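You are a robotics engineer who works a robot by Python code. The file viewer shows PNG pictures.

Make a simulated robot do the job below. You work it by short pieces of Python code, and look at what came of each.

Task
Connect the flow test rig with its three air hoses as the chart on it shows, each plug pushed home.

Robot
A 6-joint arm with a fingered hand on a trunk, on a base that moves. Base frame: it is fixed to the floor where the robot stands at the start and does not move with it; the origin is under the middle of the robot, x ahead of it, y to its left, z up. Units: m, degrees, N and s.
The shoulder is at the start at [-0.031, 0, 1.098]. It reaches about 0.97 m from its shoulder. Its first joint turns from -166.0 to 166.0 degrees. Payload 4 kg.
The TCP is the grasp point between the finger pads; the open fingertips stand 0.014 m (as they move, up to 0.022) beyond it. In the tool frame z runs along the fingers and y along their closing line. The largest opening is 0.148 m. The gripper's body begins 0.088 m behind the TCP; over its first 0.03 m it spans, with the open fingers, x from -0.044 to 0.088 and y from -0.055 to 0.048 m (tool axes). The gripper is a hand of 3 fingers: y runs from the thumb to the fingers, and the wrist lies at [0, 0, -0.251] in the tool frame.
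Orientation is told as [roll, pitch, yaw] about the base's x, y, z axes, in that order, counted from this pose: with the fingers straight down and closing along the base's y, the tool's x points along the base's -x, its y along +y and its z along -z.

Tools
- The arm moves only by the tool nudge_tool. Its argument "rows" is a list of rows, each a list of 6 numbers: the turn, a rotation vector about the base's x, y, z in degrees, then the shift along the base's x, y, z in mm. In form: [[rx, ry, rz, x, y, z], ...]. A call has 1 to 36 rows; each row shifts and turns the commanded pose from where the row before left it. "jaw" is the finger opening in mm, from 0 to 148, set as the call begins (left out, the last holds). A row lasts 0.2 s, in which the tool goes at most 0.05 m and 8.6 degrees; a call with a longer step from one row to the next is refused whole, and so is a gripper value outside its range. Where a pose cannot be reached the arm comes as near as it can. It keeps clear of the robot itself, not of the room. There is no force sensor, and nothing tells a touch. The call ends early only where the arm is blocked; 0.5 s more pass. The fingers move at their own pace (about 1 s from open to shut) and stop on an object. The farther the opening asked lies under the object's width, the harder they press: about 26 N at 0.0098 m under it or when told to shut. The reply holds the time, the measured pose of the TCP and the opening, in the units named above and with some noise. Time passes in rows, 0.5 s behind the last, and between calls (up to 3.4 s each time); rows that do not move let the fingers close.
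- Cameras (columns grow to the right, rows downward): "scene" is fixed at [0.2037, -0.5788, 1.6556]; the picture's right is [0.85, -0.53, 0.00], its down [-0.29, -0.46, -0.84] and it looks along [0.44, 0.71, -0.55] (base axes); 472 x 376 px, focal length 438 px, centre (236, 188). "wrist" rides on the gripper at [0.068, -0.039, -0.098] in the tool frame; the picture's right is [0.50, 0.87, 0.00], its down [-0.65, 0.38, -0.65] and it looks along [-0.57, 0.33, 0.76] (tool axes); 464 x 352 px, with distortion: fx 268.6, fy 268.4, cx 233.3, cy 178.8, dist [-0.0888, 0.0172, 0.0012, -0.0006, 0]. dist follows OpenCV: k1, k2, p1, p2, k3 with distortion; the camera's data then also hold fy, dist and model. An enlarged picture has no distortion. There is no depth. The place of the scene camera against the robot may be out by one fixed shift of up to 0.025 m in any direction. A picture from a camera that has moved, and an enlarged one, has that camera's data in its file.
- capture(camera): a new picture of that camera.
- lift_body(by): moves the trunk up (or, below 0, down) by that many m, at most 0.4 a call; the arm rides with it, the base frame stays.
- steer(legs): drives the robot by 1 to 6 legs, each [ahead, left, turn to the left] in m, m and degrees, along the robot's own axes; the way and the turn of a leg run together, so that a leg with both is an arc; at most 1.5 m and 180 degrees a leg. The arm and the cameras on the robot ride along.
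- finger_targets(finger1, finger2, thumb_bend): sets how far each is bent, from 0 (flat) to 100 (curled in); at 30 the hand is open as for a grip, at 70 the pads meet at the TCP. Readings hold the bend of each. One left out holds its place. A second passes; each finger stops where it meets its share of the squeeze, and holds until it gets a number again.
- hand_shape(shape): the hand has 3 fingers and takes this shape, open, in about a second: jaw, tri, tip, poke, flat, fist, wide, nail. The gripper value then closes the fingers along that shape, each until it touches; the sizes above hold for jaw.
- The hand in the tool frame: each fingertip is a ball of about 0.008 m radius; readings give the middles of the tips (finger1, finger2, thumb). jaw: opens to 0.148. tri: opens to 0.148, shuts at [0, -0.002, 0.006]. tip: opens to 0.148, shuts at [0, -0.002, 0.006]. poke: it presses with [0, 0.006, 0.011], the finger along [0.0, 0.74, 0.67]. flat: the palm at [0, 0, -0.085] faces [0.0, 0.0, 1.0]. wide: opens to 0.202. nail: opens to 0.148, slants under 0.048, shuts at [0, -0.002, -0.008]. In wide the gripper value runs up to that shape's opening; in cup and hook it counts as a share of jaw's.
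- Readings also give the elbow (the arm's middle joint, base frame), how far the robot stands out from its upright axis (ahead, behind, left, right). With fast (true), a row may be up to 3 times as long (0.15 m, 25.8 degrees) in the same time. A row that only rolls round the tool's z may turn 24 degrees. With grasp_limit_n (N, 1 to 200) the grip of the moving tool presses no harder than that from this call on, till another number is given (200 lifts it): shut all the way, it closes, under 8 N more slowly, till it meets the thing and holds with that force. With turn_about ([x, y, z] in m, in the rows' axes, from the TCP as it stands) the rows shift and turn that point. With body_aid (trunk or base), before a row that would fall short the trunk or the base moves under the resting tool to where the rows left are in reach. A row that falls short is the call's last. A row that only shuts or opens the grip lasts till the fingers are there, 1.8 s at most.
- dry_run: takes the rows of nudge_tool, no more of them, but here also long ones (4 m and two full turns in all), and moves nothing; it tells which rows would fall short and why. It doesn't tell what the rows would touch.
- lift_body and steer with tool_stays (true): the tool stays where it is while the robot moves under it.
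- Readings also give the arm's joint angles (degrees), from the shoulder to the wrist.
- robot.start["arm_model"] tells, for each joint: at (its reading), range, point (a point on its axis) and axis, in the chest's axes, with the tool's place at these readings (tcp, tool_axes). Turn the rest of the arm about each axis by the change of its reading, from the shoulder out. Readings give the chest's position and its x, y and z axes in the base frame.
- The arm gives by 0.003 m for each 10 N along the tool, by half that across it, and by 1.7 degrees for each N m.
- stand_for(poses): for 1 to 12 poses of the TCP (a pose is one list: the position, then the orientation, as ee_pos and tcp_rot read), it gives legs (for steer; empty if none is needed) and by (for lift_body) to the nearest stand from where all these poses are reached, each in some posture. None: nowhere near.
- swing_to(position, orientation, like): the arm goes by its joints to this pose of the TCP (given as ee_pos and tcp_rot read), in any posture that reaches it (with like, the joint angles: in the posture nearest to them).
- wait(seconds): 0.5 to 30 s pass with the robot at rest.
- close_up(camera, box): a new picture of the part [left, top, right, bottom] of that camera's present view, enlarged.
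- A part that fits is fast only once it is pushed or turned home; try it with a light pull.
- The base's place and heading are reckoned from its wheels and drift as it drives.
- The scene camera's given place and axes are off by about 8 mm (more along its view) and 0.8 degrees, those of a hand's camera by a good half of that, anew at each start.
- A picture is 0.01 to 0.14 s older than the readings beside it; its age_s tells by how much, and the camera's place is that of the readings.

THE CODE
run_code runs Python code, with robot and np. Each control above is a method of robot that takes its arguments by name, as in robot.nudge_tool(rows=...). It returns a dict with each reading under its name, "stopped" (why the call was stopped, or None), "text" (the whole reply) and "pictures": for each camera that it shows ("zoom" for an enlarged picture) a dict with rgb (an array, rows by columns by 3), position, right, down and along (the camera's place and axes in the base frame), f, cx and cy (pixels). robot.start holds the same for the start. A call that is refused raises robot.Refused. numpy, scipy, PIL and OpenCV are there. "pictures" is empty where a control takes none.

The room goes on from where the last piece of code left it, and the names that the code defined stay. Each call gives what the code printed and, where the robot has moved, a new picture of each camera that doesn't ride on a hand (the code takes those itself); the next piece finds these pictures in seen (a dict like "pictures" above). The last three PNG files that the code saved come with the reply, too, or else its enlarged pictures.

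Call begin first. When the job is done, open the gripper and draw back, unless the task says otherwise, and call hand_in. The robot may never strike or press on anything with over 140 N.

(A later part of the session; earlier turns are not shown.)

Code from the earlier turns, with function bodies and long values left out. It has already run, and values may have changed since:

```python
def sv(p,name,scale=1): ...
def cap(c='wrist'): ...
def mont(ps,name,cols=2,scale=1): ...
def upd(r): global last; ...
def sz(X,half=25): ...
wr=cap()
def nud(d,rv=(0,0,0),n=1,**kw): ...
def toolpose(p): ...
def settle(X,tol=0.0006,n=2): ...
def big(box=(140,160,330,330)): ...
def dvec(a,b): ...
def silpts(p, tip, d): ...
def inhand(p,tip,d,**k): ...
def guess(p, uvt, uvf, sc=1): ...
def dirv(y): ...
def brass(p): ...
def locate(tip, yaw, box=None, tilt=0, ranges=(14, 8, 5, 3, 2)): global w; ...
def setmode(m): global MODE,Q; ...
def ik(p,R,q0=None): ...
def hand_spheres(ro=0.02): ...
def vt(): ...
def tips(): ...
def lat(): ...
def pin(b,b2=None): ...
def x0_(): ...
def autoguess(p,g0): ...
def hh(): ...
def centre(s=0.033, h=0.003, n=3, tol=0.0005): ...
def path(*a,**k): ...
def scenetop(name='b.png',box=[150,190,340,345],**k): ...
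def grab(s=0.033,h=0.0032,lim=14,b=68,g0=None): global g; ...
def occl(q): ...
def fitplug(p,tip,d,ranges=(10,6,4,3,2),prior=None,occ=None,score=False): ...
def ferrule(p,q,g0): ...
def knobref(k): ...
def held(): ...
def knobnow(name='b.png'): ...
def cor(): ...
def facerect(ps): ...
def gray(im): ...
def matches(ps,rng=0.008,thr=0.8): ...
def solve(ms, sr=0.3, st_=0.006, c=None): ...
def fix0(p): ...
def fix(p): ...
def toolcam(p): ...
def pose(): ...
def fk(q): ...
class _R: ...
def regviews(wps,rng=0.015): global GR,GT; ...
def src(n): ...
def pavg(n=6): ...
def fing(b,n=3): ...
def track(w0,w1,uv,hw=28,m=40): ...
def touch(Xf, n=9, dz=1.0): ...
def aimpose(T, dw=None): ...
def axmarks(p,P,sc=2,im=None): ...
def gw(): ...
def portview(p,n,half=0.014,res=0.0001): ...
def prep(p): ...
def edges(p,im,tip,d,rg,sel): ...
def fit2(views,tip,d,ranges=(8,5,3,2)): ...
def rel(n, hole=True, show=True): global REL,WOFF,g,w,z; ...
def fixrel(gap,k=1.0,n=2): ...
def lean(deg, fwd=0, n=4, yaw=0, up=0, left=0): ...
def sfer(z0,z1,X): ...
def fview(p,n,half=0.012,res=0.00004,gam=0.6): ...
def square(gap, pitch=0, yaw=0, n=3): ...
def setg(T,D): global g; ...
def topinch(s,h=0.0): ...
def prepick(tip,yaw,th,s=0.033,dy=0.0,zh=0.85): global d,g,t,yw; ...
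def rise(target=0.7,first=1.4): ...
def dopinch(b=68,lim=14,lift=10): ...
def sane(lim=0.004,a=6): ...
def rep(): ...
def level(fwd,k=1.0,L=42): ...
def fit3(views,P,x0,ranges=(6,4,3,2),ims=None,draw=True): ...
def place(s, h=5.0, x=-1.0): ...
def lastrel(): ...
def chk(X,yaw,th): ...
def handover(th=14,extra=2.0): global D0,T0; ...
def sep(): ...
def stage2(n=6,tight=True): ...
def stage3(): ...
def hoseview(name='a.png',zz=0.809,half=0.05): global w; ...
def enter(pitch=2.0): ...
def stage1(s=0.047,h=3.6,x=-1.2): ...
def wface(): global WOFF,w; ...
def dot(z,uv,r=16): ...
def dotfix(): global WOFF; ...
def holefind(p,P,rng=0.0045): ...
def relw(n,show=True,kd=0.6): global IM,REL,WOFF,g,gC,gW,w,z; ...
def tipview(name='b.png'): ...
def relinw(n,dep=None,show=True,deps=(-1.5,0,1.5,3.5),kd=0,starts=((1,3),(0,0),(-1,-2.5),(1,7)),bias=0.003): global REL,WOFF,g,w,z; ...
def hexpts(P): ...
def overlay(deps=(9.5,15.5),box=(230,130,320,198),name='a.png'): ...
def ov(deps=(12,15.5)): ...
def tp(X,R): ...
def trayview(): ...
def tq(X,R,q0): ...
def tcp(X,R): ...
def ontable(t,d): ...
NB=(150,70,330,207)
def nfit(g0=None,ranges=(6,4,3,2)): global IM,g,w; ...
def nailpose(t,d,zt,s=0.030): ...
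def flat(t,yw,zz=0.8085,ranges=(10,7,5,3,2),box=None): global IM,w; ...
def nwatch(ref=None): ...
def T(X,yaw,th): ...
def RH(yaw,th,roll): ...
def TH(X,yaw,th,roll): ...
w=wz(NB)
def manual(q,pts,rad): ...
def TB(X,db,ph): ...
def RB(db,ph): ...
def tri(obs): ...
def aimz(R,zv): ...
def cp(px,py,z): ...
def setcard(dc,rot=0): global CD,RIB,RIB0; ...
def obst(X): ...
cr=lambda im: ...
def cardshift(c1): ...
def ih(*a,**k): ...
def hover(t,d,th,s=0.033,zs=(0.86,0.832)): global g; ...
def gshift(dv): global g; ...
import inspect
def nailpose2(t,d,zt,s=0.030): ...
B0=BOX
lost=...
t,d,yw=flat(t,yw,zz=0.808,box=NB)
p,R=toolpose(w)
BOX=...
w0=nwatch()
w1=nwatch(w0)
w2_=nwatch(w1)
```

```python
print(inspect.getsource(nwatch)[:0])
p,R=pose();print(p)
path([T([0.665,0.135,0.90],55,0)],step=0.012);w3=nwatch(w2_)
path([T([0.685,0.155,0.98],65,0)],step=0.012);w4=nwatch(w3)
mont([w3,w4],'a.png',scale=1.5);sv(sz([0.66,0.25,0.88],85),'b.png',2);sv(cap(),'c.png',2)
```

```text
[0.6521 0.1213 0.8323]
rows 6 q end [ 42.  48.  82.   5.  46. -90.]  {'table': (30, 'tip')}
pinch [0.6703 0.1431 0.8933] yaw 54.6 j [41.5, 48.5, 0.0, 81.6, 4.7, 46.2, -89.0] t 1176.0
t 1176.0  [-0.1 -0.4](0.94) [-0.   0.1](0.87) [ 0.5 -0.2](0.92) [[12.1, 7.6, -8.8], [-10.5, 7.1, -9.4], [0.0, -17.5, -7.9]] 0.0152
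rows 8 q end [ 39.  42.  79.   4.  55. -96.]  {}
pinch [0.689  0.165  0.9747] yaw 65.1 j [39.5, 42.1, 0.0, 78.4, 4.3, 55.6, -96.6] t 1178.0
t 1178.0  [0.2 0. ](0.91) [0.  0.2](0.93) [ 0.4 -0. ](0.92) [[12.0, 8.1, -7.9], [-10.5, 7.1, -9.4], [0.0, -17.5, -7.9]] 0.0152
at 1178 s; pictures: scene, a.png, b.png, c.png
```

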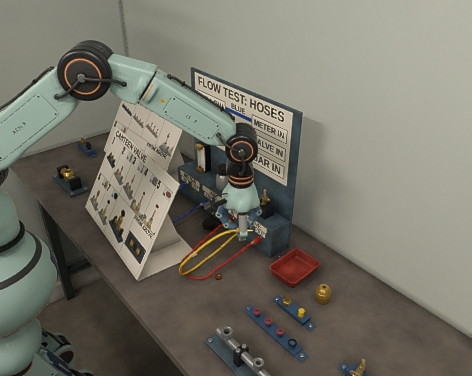

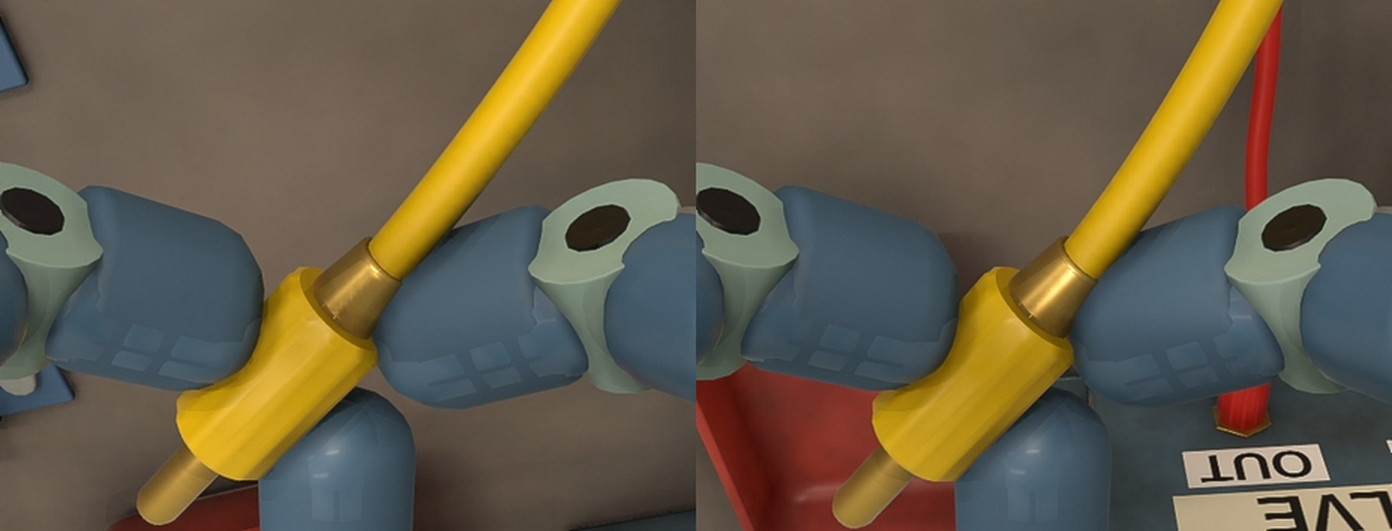

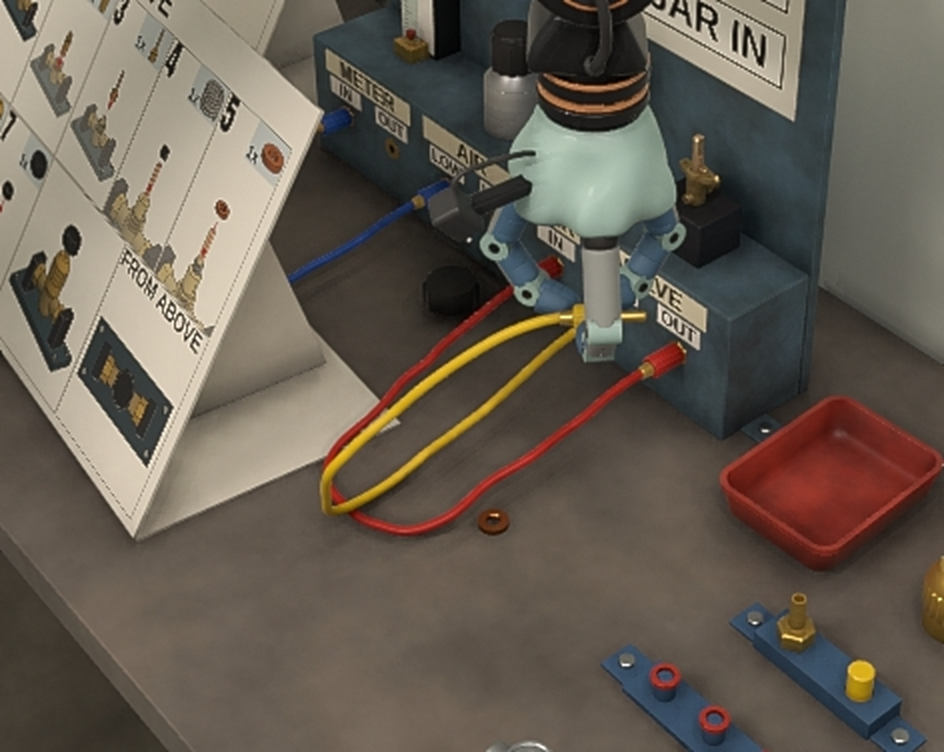

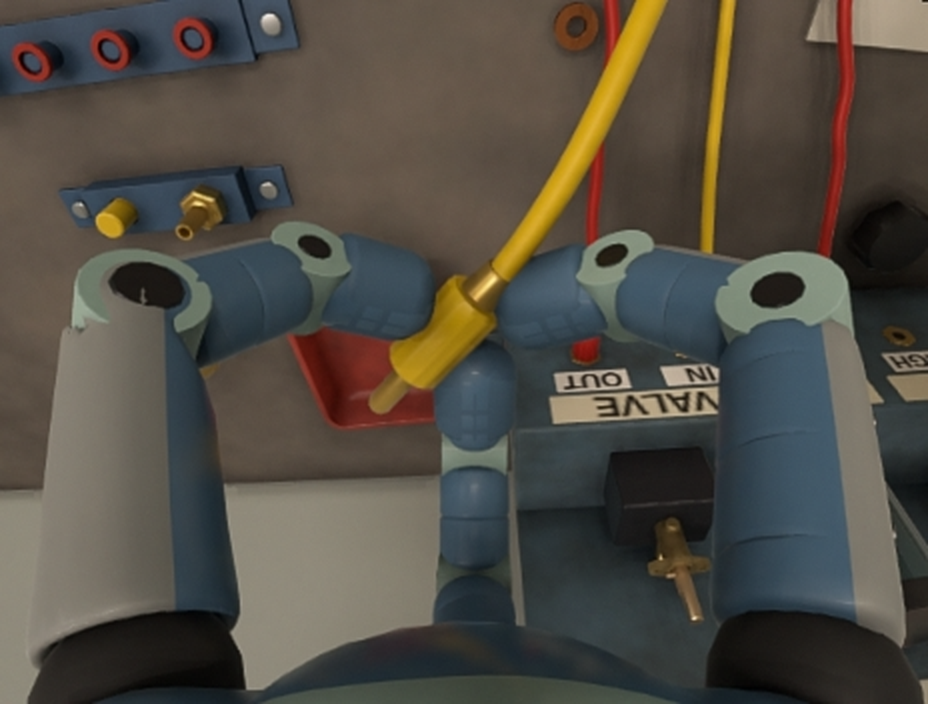

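```python
def carry(X,ph,th=0):
    global wr
    path([T(X,ph+90,th)],step=0.012,astep=4);wr=nwatch(wr)
wr=w4
carry([0.73,0.225,1.0],0);a=sz([0.66,0.3,0.9],85)
carry([0.73,0.30,1.0],22);b=sz([0.66,0.3,0.9],85)
sv(a,'a.png',2);sv(b,'b.png',2);sv(cap(),'c.png',2)
```

```text
rows 7 q end [  32.   42.   74.    3.   59. -113.]  {'shelf': (39, 'finger')}
pinch [0.7305 0.2341 0.9934] yaw 89.9 j [32.0, 42.0, 0.0, 74.4, 3.7, 59.3, -113.4] t 1180.1
t 1180.1  [-0. -0.](0.96) [ 0. -0.](0.94) [ 0.5 -0.5](0.94) [[12.0, 8.1, -7.9], [-10.5, 7.1, -9.4], [0.0, -17.5, -7.9]] 0.0152
rows 7 q end [  25.   38.   81.    3.   56. -128.]  {'shelf': (38, 'finger')}
pinch [0.7241 0.3075 0.9944] yaw -247.9 j [24.9, 37.9, 0.0, 81.7, 2.6, 55.6, -128.1] t 1181.8
t 1181.8  [0.2 0. ](0.94) [-0.1 -0. ](0.96) [ 0.1 -0. ](0.93) [[12.0, 8.1, -7.9], [-10.5, 7.1, -9.4], [0.0, -17.5, -7.9]] 0.0152
at 1182 s; pictures: scene, a.png, b.png, c.png
```

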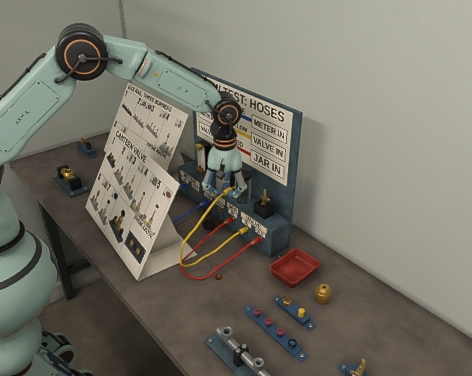

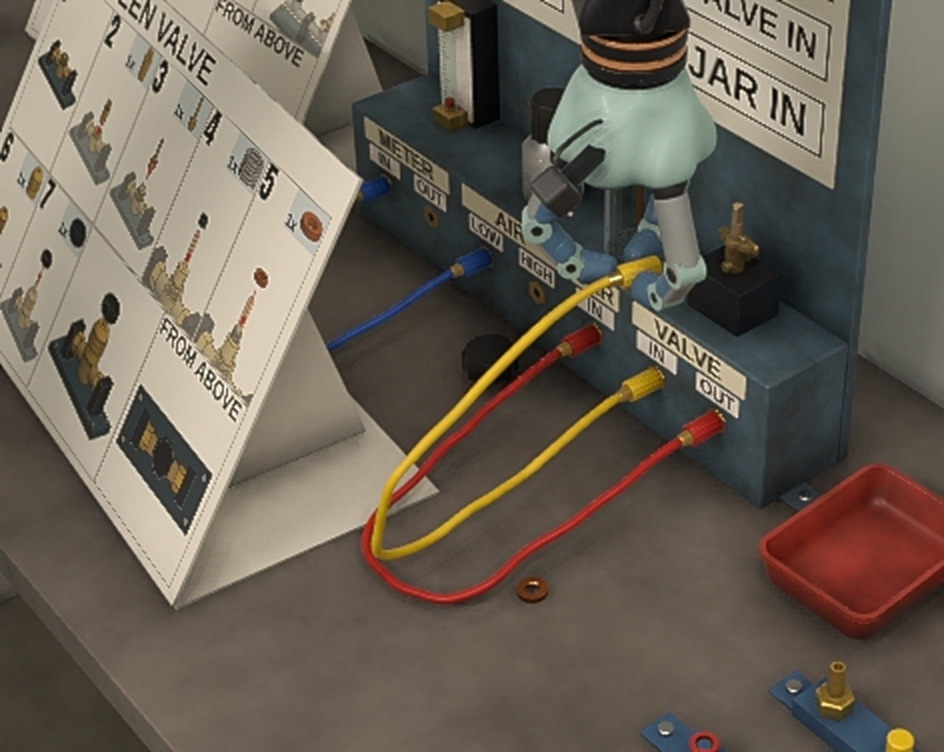

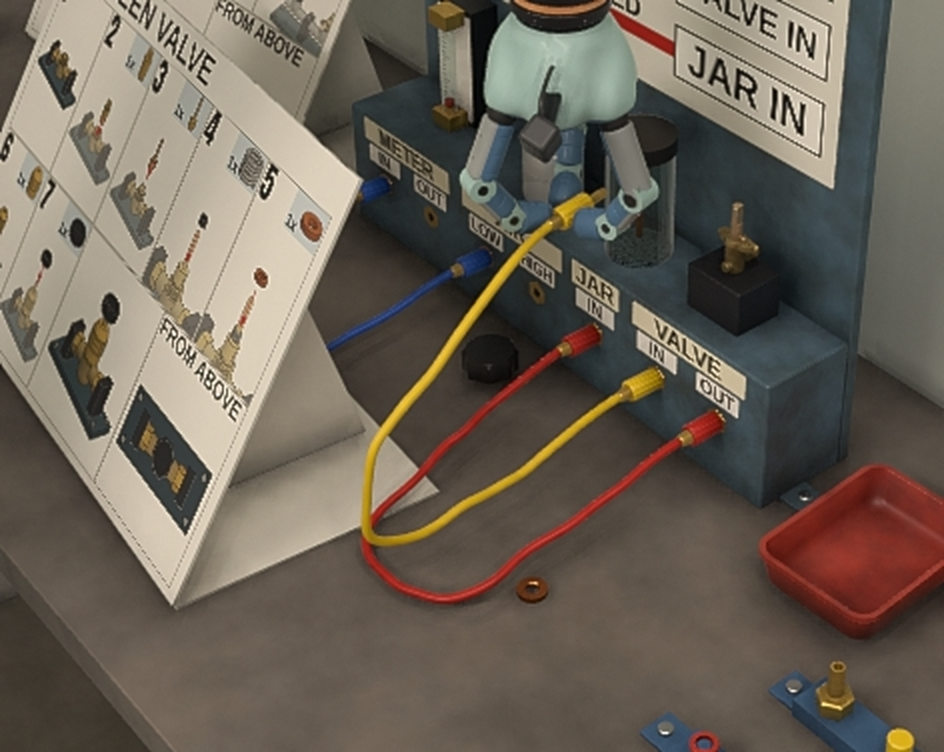

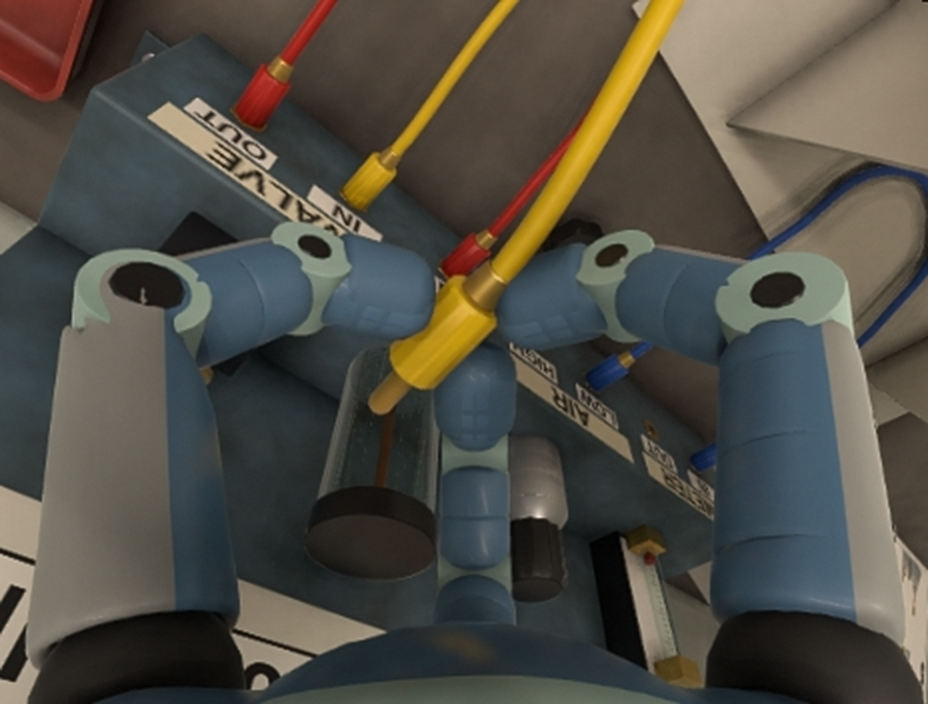

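```python
carry([0.725,0.38,1.0],38);a=sz([0.66,0.35,0.9],85)
carry([0.715,0.46,0.985],45);b=sz([0.66,0.35,0.9],85)
sv(a,'a.png',2);sv(b,'b.png',2);sv(cap(),'c.png',2)
```

```text
rows 7 q end [  17.   35.   86.    2.   54. -136.]  {}
pinch [0.718  0.3868 0.9937] yaw -231.8 j [17.0, 35.5, 0.0, 85.9, 1.9, 54.2, -135.9] t 1183.7
t 1183.7  [0. 0.](0.98) [-0.  0.](0.99) [ 0.5 -0.5](0.76) [[12.0, 8.1, -7.9], [-10.5, 7.1, -9.4], [0.0, -17.5, -7.9]] 0.0152
rows 7 q end [   9.   34.   90.    1.   50. -134.]  {}
pinch [0.7063 0.4667 0.9794] yaw -225.4 j [8.8, 34.4, 0.0, 90.6, 1.1, 49.8, -133.7] t 1185.7
t 1185.7  [ 0. -0.](1.00) [-0.1  0.1](0.98) [ 0.2 -0.1](0.84) [[12.0, 8.1, -7.9], [-10.5, 7.1, -9.4], [0.0, -17.5, -7.9]] 0.0152
at 1186 s; pictures: scene, a.png, b.png, c.png
```

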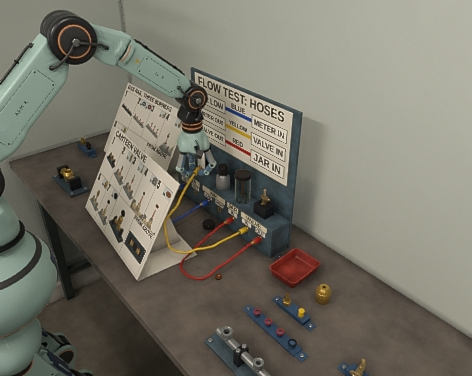

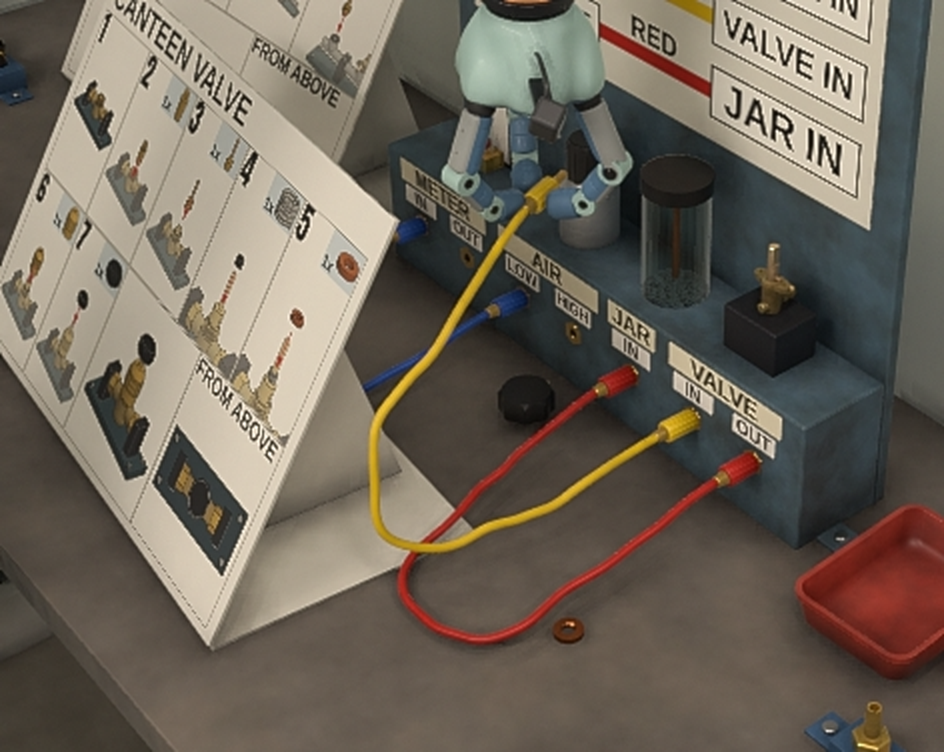

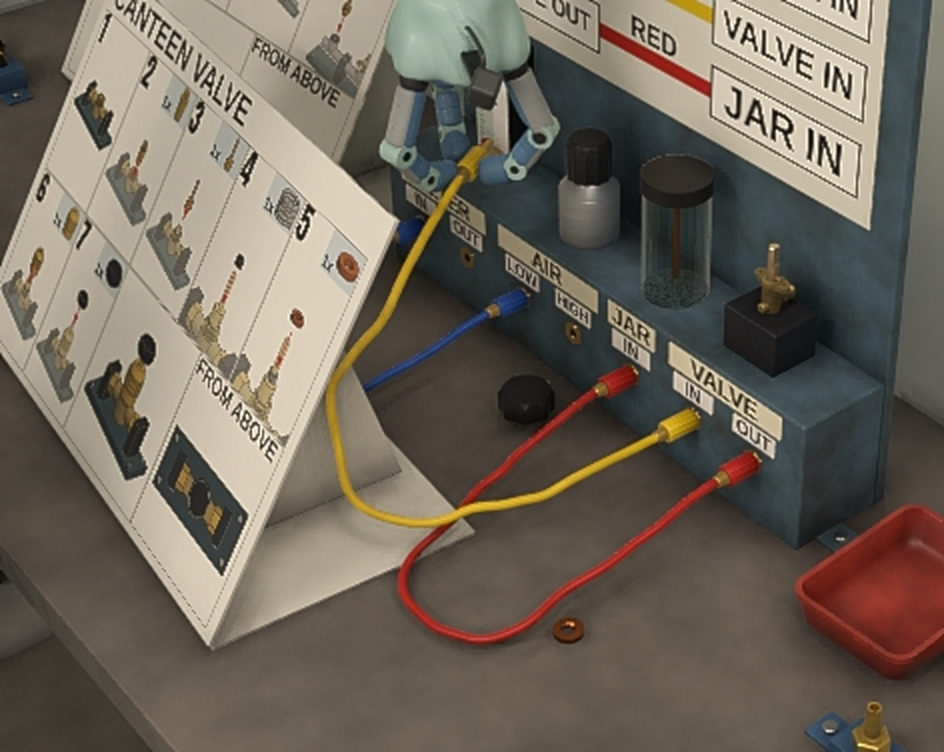

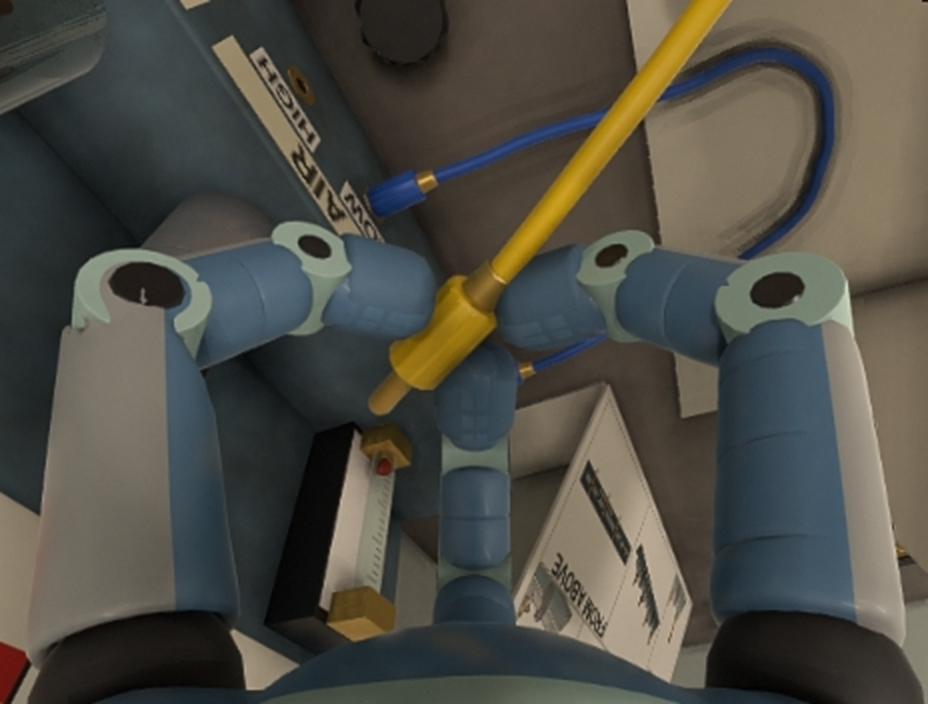

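```python
carry([0.705,0.51,0.94],42);a=sz([0.66,0.35,0.9],85)
carry([0.695,0.54,0.885],34);b=sz([0.66,0.35,0.9],85)
sv(a,'a.png',2);sv(b,'b.png',2);sv(cap(),'c.png',2)
```

```text
rows 6 q end [   3.   38.   93.    1.   44. -126.]  {}
pinch [0.6996 0.5167 0.9328] yaw -227.6 j [3.7, 38.1, 0.0, 92.5, 1.2, 44.2, -126.7] t 1187.4
t 1187.4  [-0.2  0. ](0.98) [ 4. -4.](0.71) [ 5.2 -3.6](0.35) [[12.0, 8.1, -7.9], [-10.5, 7.1, -9.4], [0.0, -17.5, -7.9]] 0.0154
rows 6 q end [   0.   43.   94.    0.   38. -114.]  {'rigbox': (27, 'finger'), 'shelf': (34, 'palm')}
pinch [0.6883 0.5463 0.8812] yaw -236.2 j [0.1, 42.8, 0.0, 94.2, -0.3, 37.8, -113.2] t 1189.6
t 1189.6  [-1.2  0.6](0.99) [1.4 0.5](0.50) [ 3.9 -3.1](0.40) [[10.2, 7.7, -10.1], [-10.5, 7.1, -9.4], [0.0, -17.5, -7.9]] 0.0146
at 1191 s; pictures: scene, a.png, b.png, c.png
```

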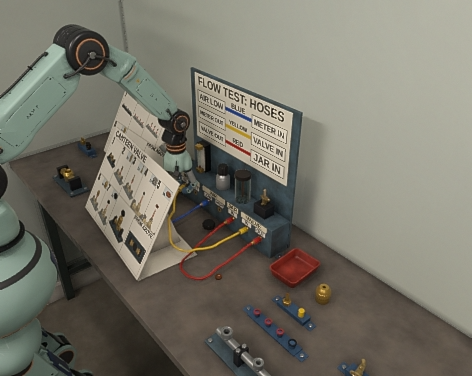

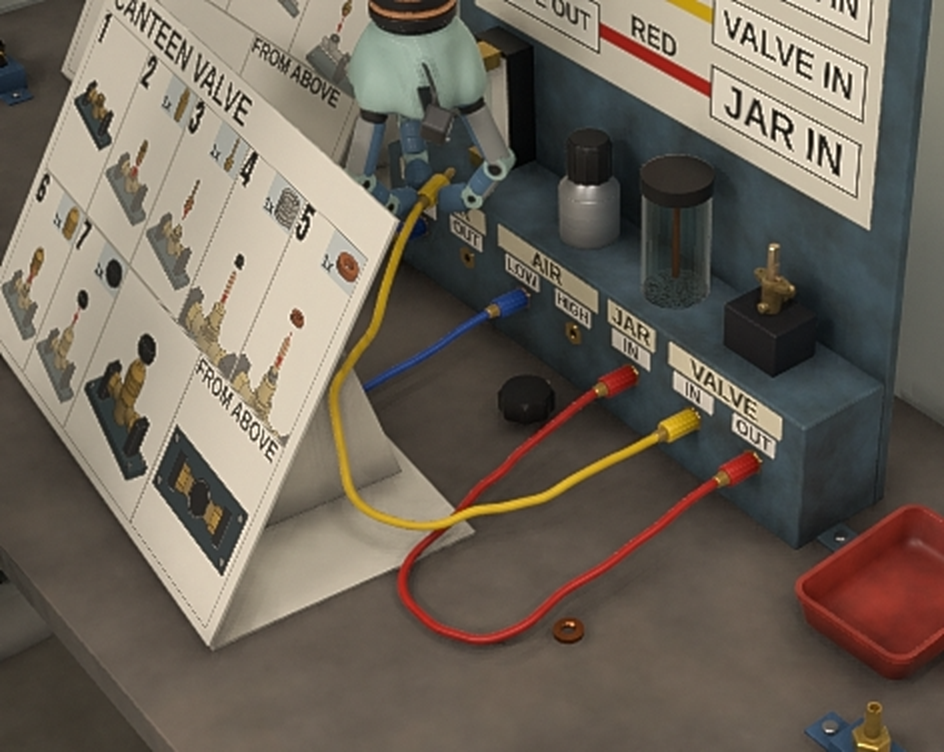

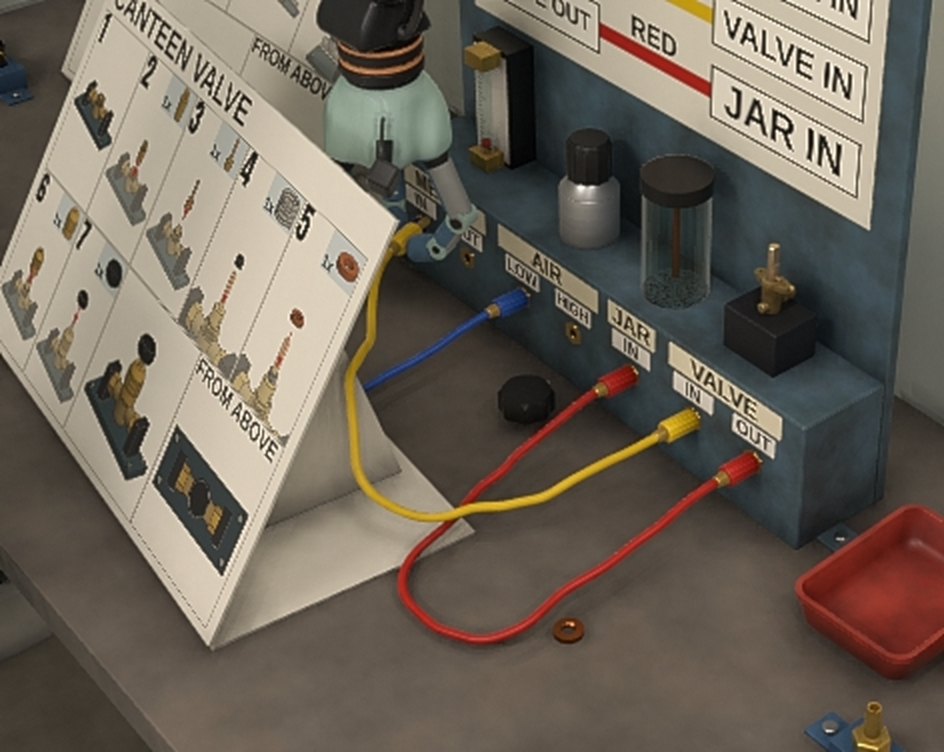

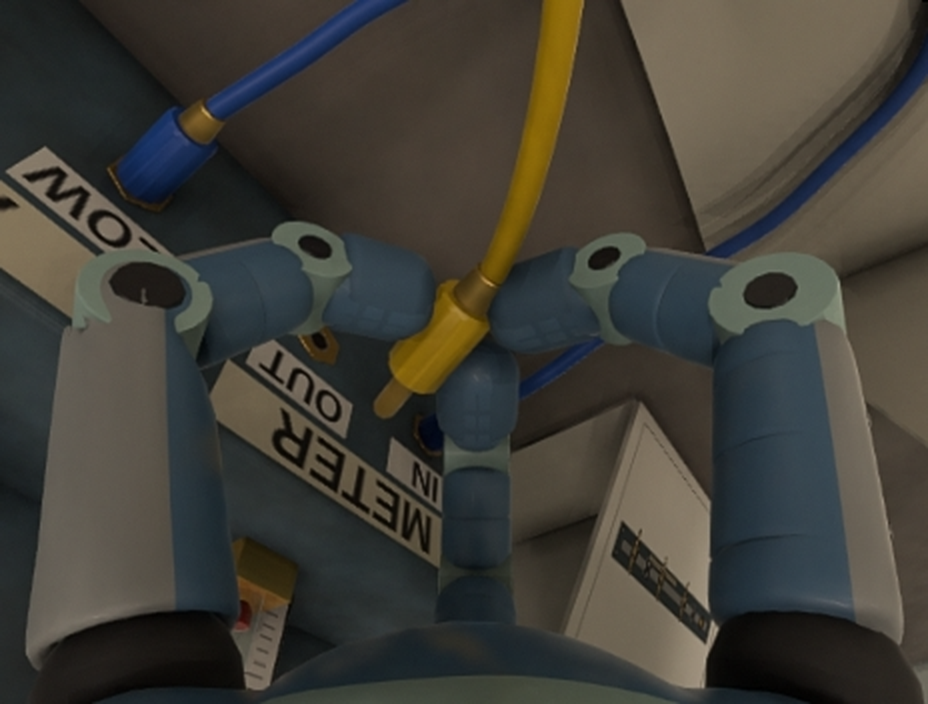

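```python
carry([0.69,0.51,0.86],42);a=sz([0.66,0.38,0.87],70)
carry([0.685,0.52,0.835],38);b=sz([0.66,0.38,0.87],70)
sv(a,'a.png',2);sv(b,'b.png',2);sv(cap(),'c.png',2)
```

```text
rows 4 q end [   3.   45.   96.    1.   34. -125.]  {'rigbox': (30, 'finger'), 'shelf': (39, 'palm')}
pinch [0.6857 0.517  0.8523] yaw -228.4 j [3.4, 45.1, 0.0, 95.6, 1.2, 33.8, -125.7] t 1196.0
t 1196.0  [-1.2  1.7](0.97) [-0.4  0.4](0.98) [0.2 0.4](0.83) [[8.3, 7.8, -9.3], [-9.4, 7.5, -9.5], [-0.1, -16.7, -7.7]] 0.0127
rows 3 q end [   2.   47.   96.    1.   31. -120.]  {'rigbox': (37, 'finger'), 'table': (21, 'tip')}
pinch [0.6794 0.5272 0.8289] yaw -231.8 j [2.0, 47.6, 0.0, 95.8, 0.2, 31.5, -120.1] t 1197.5
t 1197.5  [-0.2  0.2](0.99) [-0.1 -0. ](0.99) [0.1 0. ](0.91) [[8.3, 7.8, -9.3], [-9.4, 7.5, -9.5], [-0.1, -16.7, -7.7]] 0.0126
at 1197 s; pictures: scene, a.png, b.png, c.png
```

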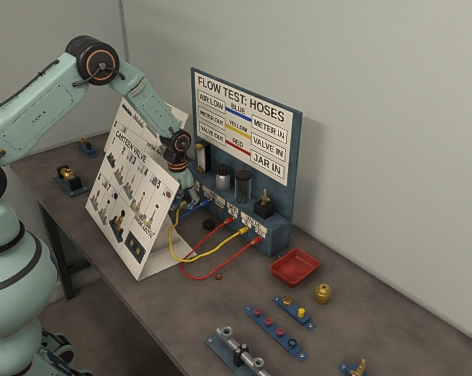

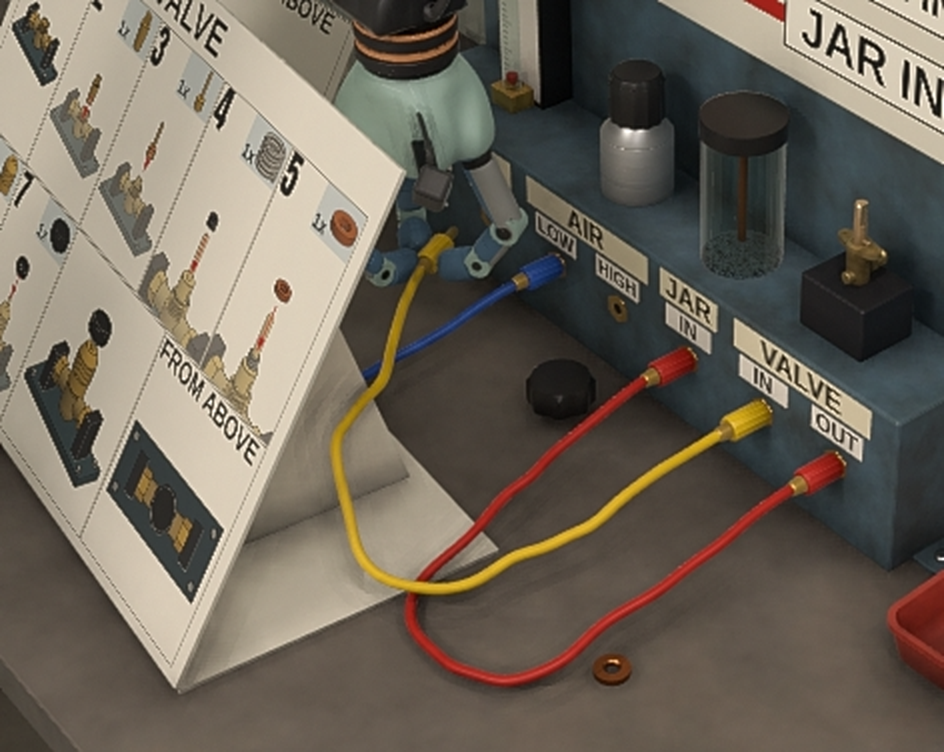

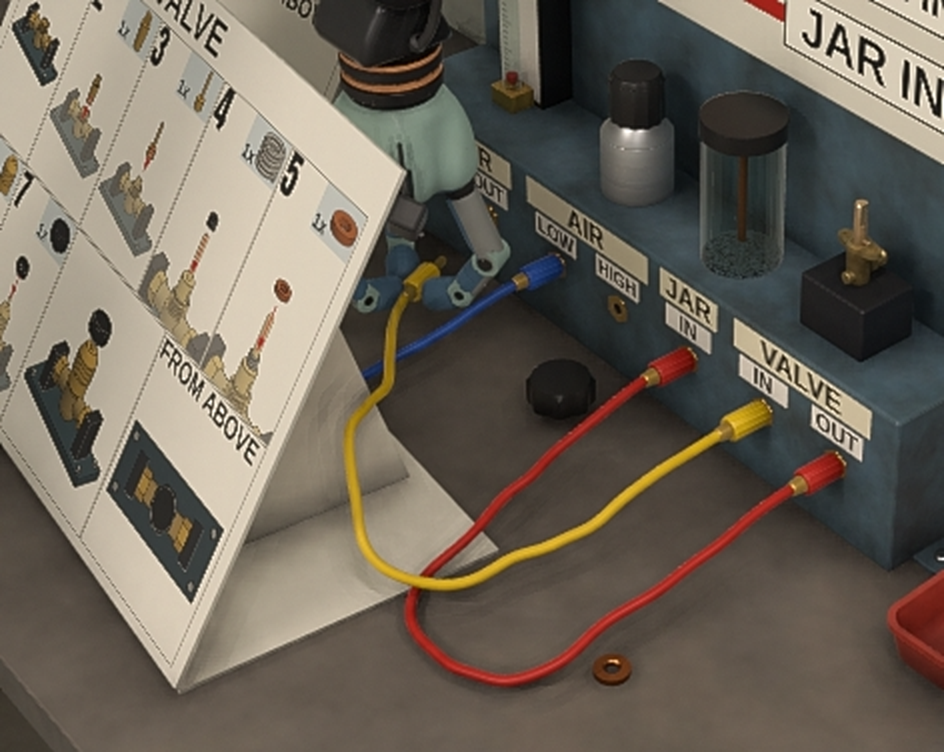

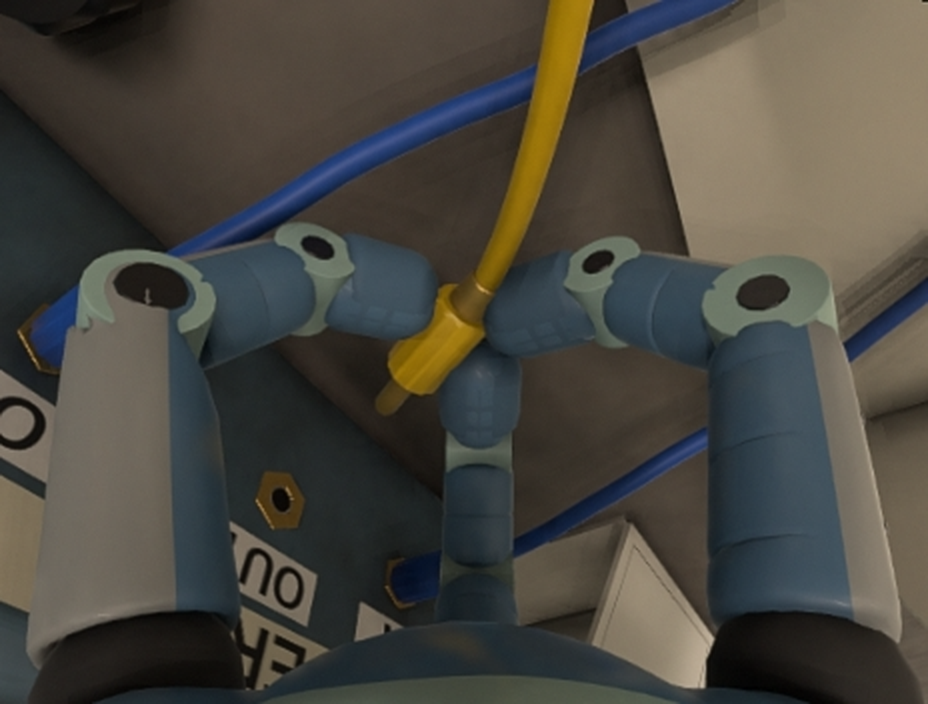

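```python
carry([0.68,0.545,0.818],30)
carry([0.68,0.548,0.8045],25)
p,R=toolpose(wr);print(p)
sv(sz([0.66,0.43,0.85],60),'b.png',2);sv(cap(),'c.png',2);sv(wr,'a.png',2)
```

```text
rows 3 q end [  -1.   49.   95.    0.   30. -109.]  {'card': (35, 'fore'), 'rigbox': (34, 'finger'), 'table': (4, 'tip')}
pinch [0.6742 0.5524 0.8125] yaw -239.9 j [-0.6, 49.3, 0.0, 95.9, 0.3, 29.5, -109.6] t 1198.4
t 1198.4  [-0.3  0.1](0.98) [0.2 0. ](0.98) [0.5 1.4](0.84) [[8.3, 7.8, -9.3], [-9.4, 7.5, -9.5], [-0.1, -16.7, -7.7]] 0.0126
rows 2 q end [  -1.   51.   95.    0.   29. -104.]  {'card': (27, 'fore'), 'rigbox': (30, 'finger'), 'table': (-9, 'tip')}
pinch [0.6771 0.5564 0.7978] yaw -244.9 j [-1.0, 51.3, 0.0, 94.8, -0.2, 28.4, -103.6] t 1199.3
t 1199.3  [-0.1  0. ](0.99) [ 0. -0.](0.99) [0.1 0. ](0.91) [[8.3, 7.8, -9.3], [-9.4, 7.5, -9.5], [-0.1, -16.7, -7.7]] 0.0126
[0.681  0.547  0.8034]
at 1199 s; pictures: scene, b.png, c.png, a.png
```

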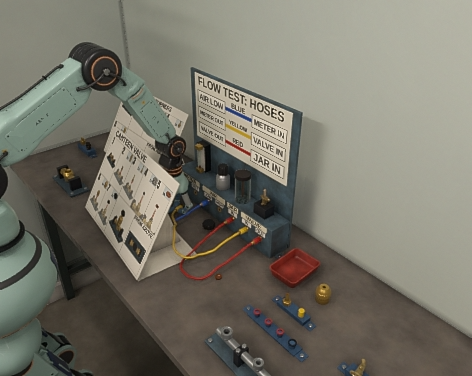

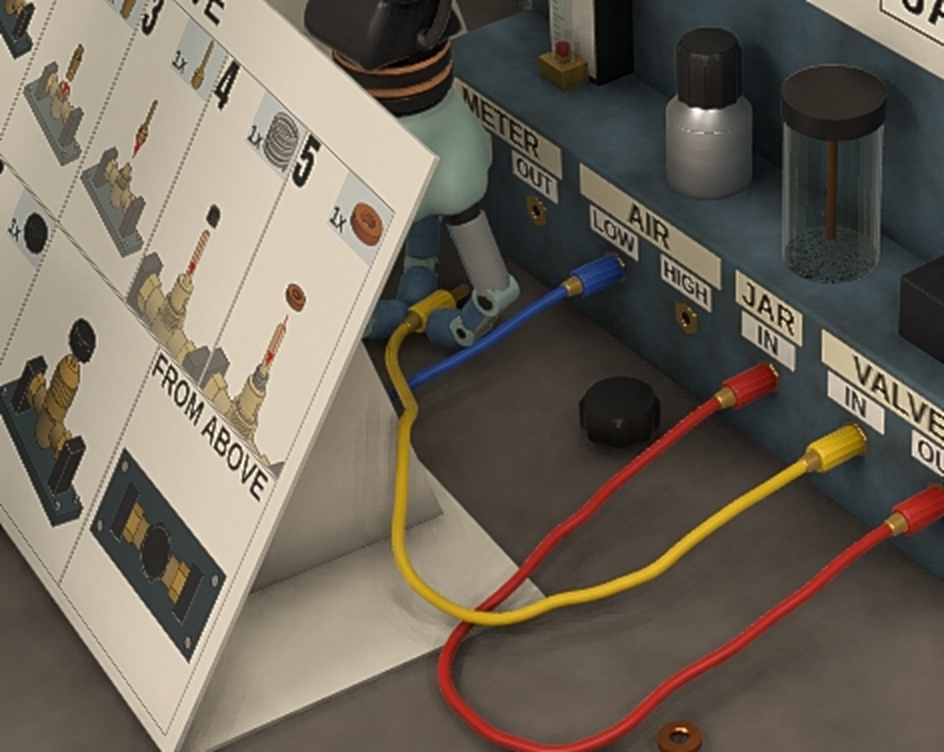

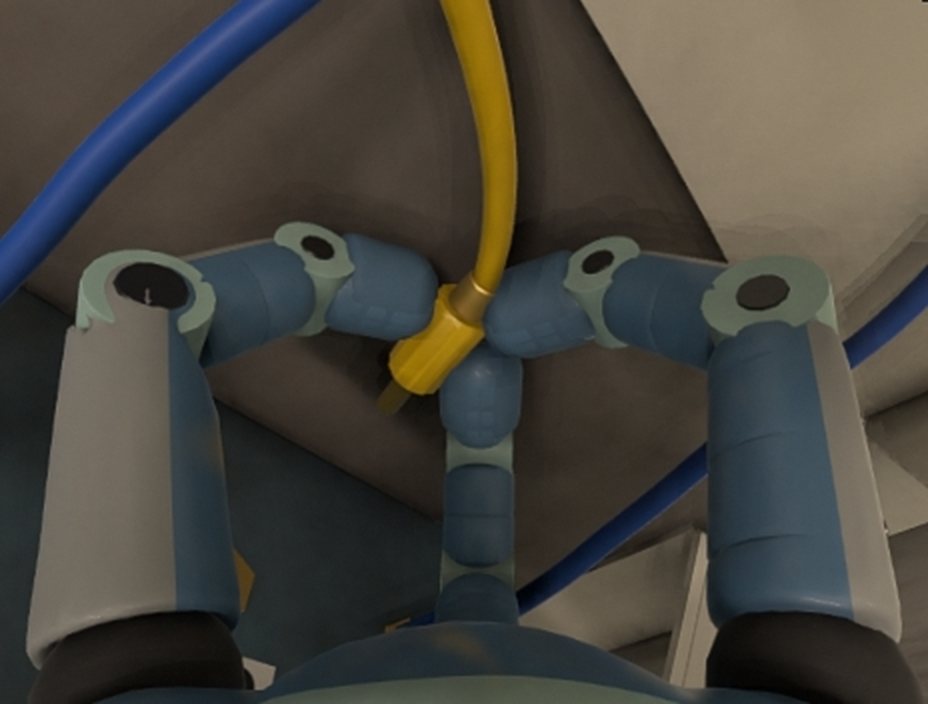

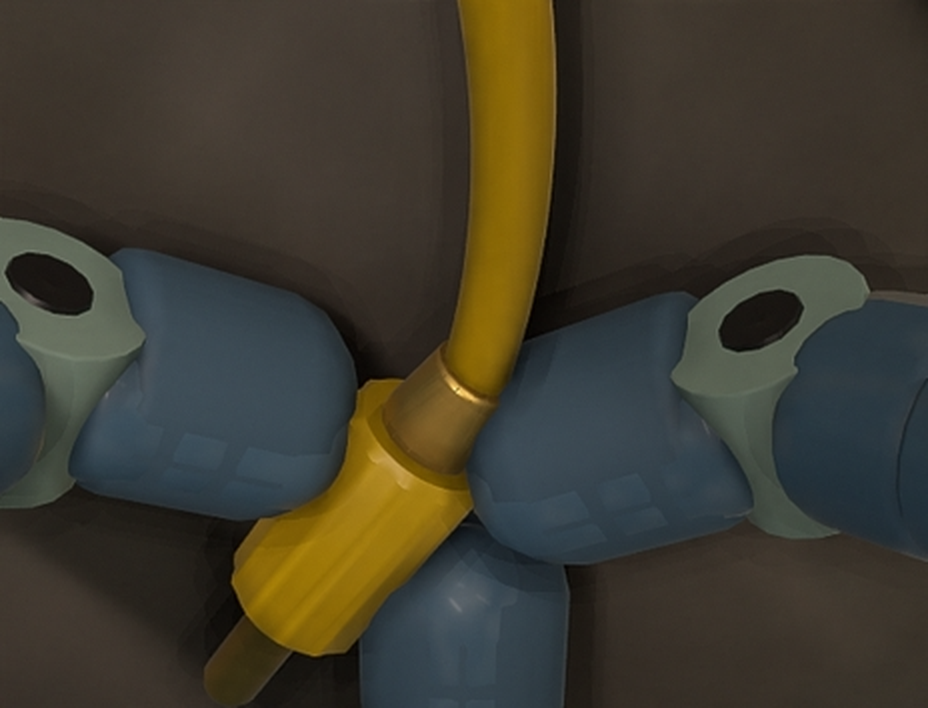

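```python
nud([0,0,-1.2]);nud([0,0,0],jaw=19,n=4);a=nwatch();upd(robot.wait(seconds=1.5));b=nwatch()
mont([a,b],'a.png',scale=1.5);sv(sz([0.66,0.43,0.85],60),'b.png',2)
```

```text
t 1201.2  [[16.1, 9.0, -8.2], [-15.1, 8.4, -8.8], [0.0, -18.0, -7.7]] 0.0204
t 1202.8  [[16.1, 9.0, -8.2], [-15.7, 9.1, -7.7], [0.7, -16.9, -7.0]] 0.0192
at 1203 s; pictures: scene, a.png, b.png
```

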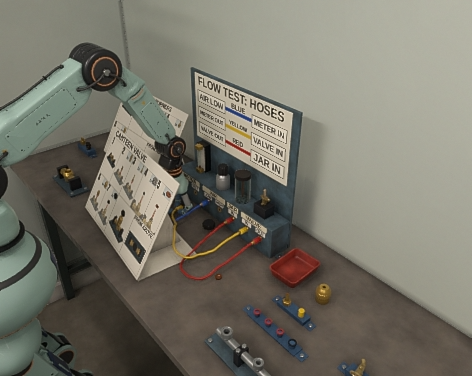

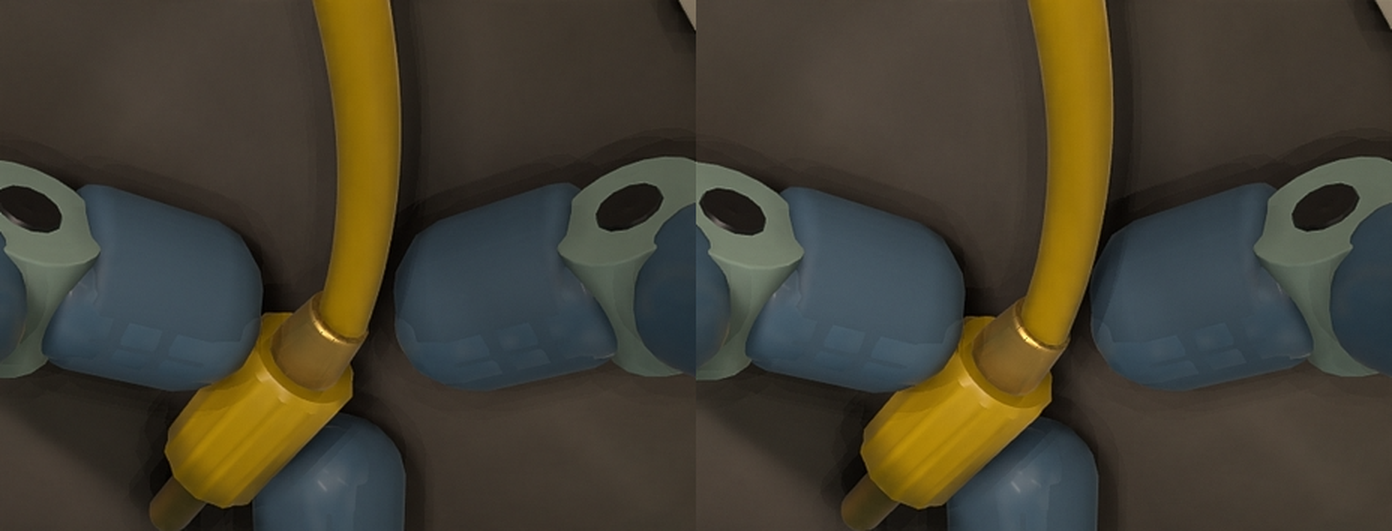

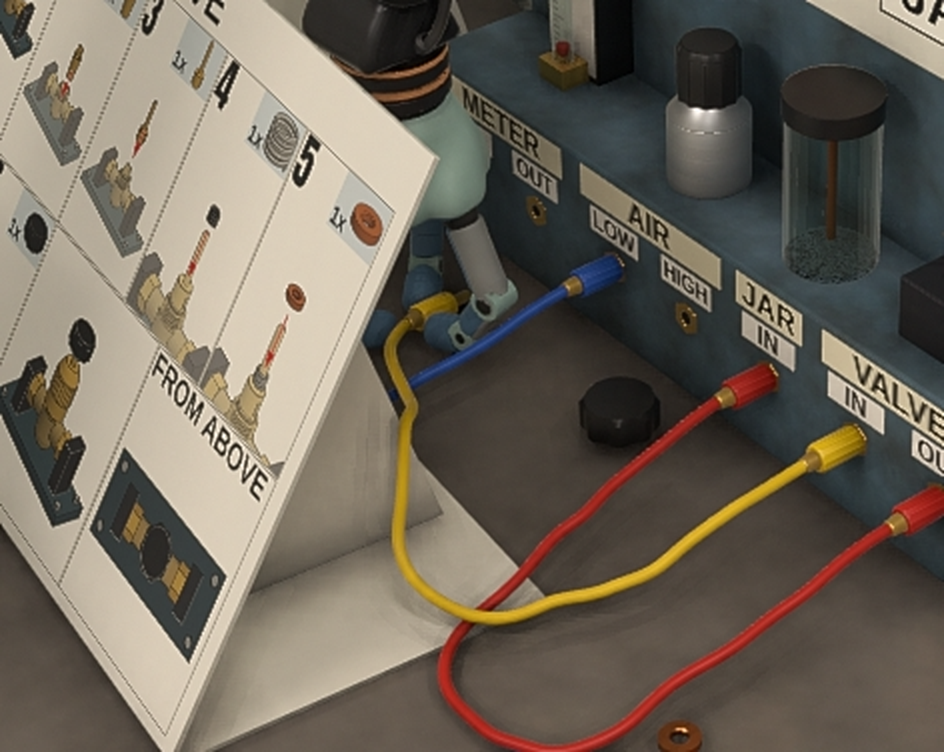

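```python
nud([0,0,0],jaw=38,n=4);a=nwatch();upd(robot.wait(seconds=1.0));b=nwatch()
mont([a,b],'a.png',scale=1.5);sv(sz([0.66,0.43,0.85],60),'b.png',2);sv(cap(),'c.png',2)
```

```text
t 1204.7  [[16.5, 8.4, -9.4], [-14.3, 9.0, -9.2], [0.3, -27.7, -8.2]] 0.0365
t 1205.7  [[16.6, 9.7, -7.9], [-14.3, 9.0, -9.2], [0.0, -28.7, -8.1]] 0.0364
at 1206 s; pictures: scene, a.png, b.png, c.png
```

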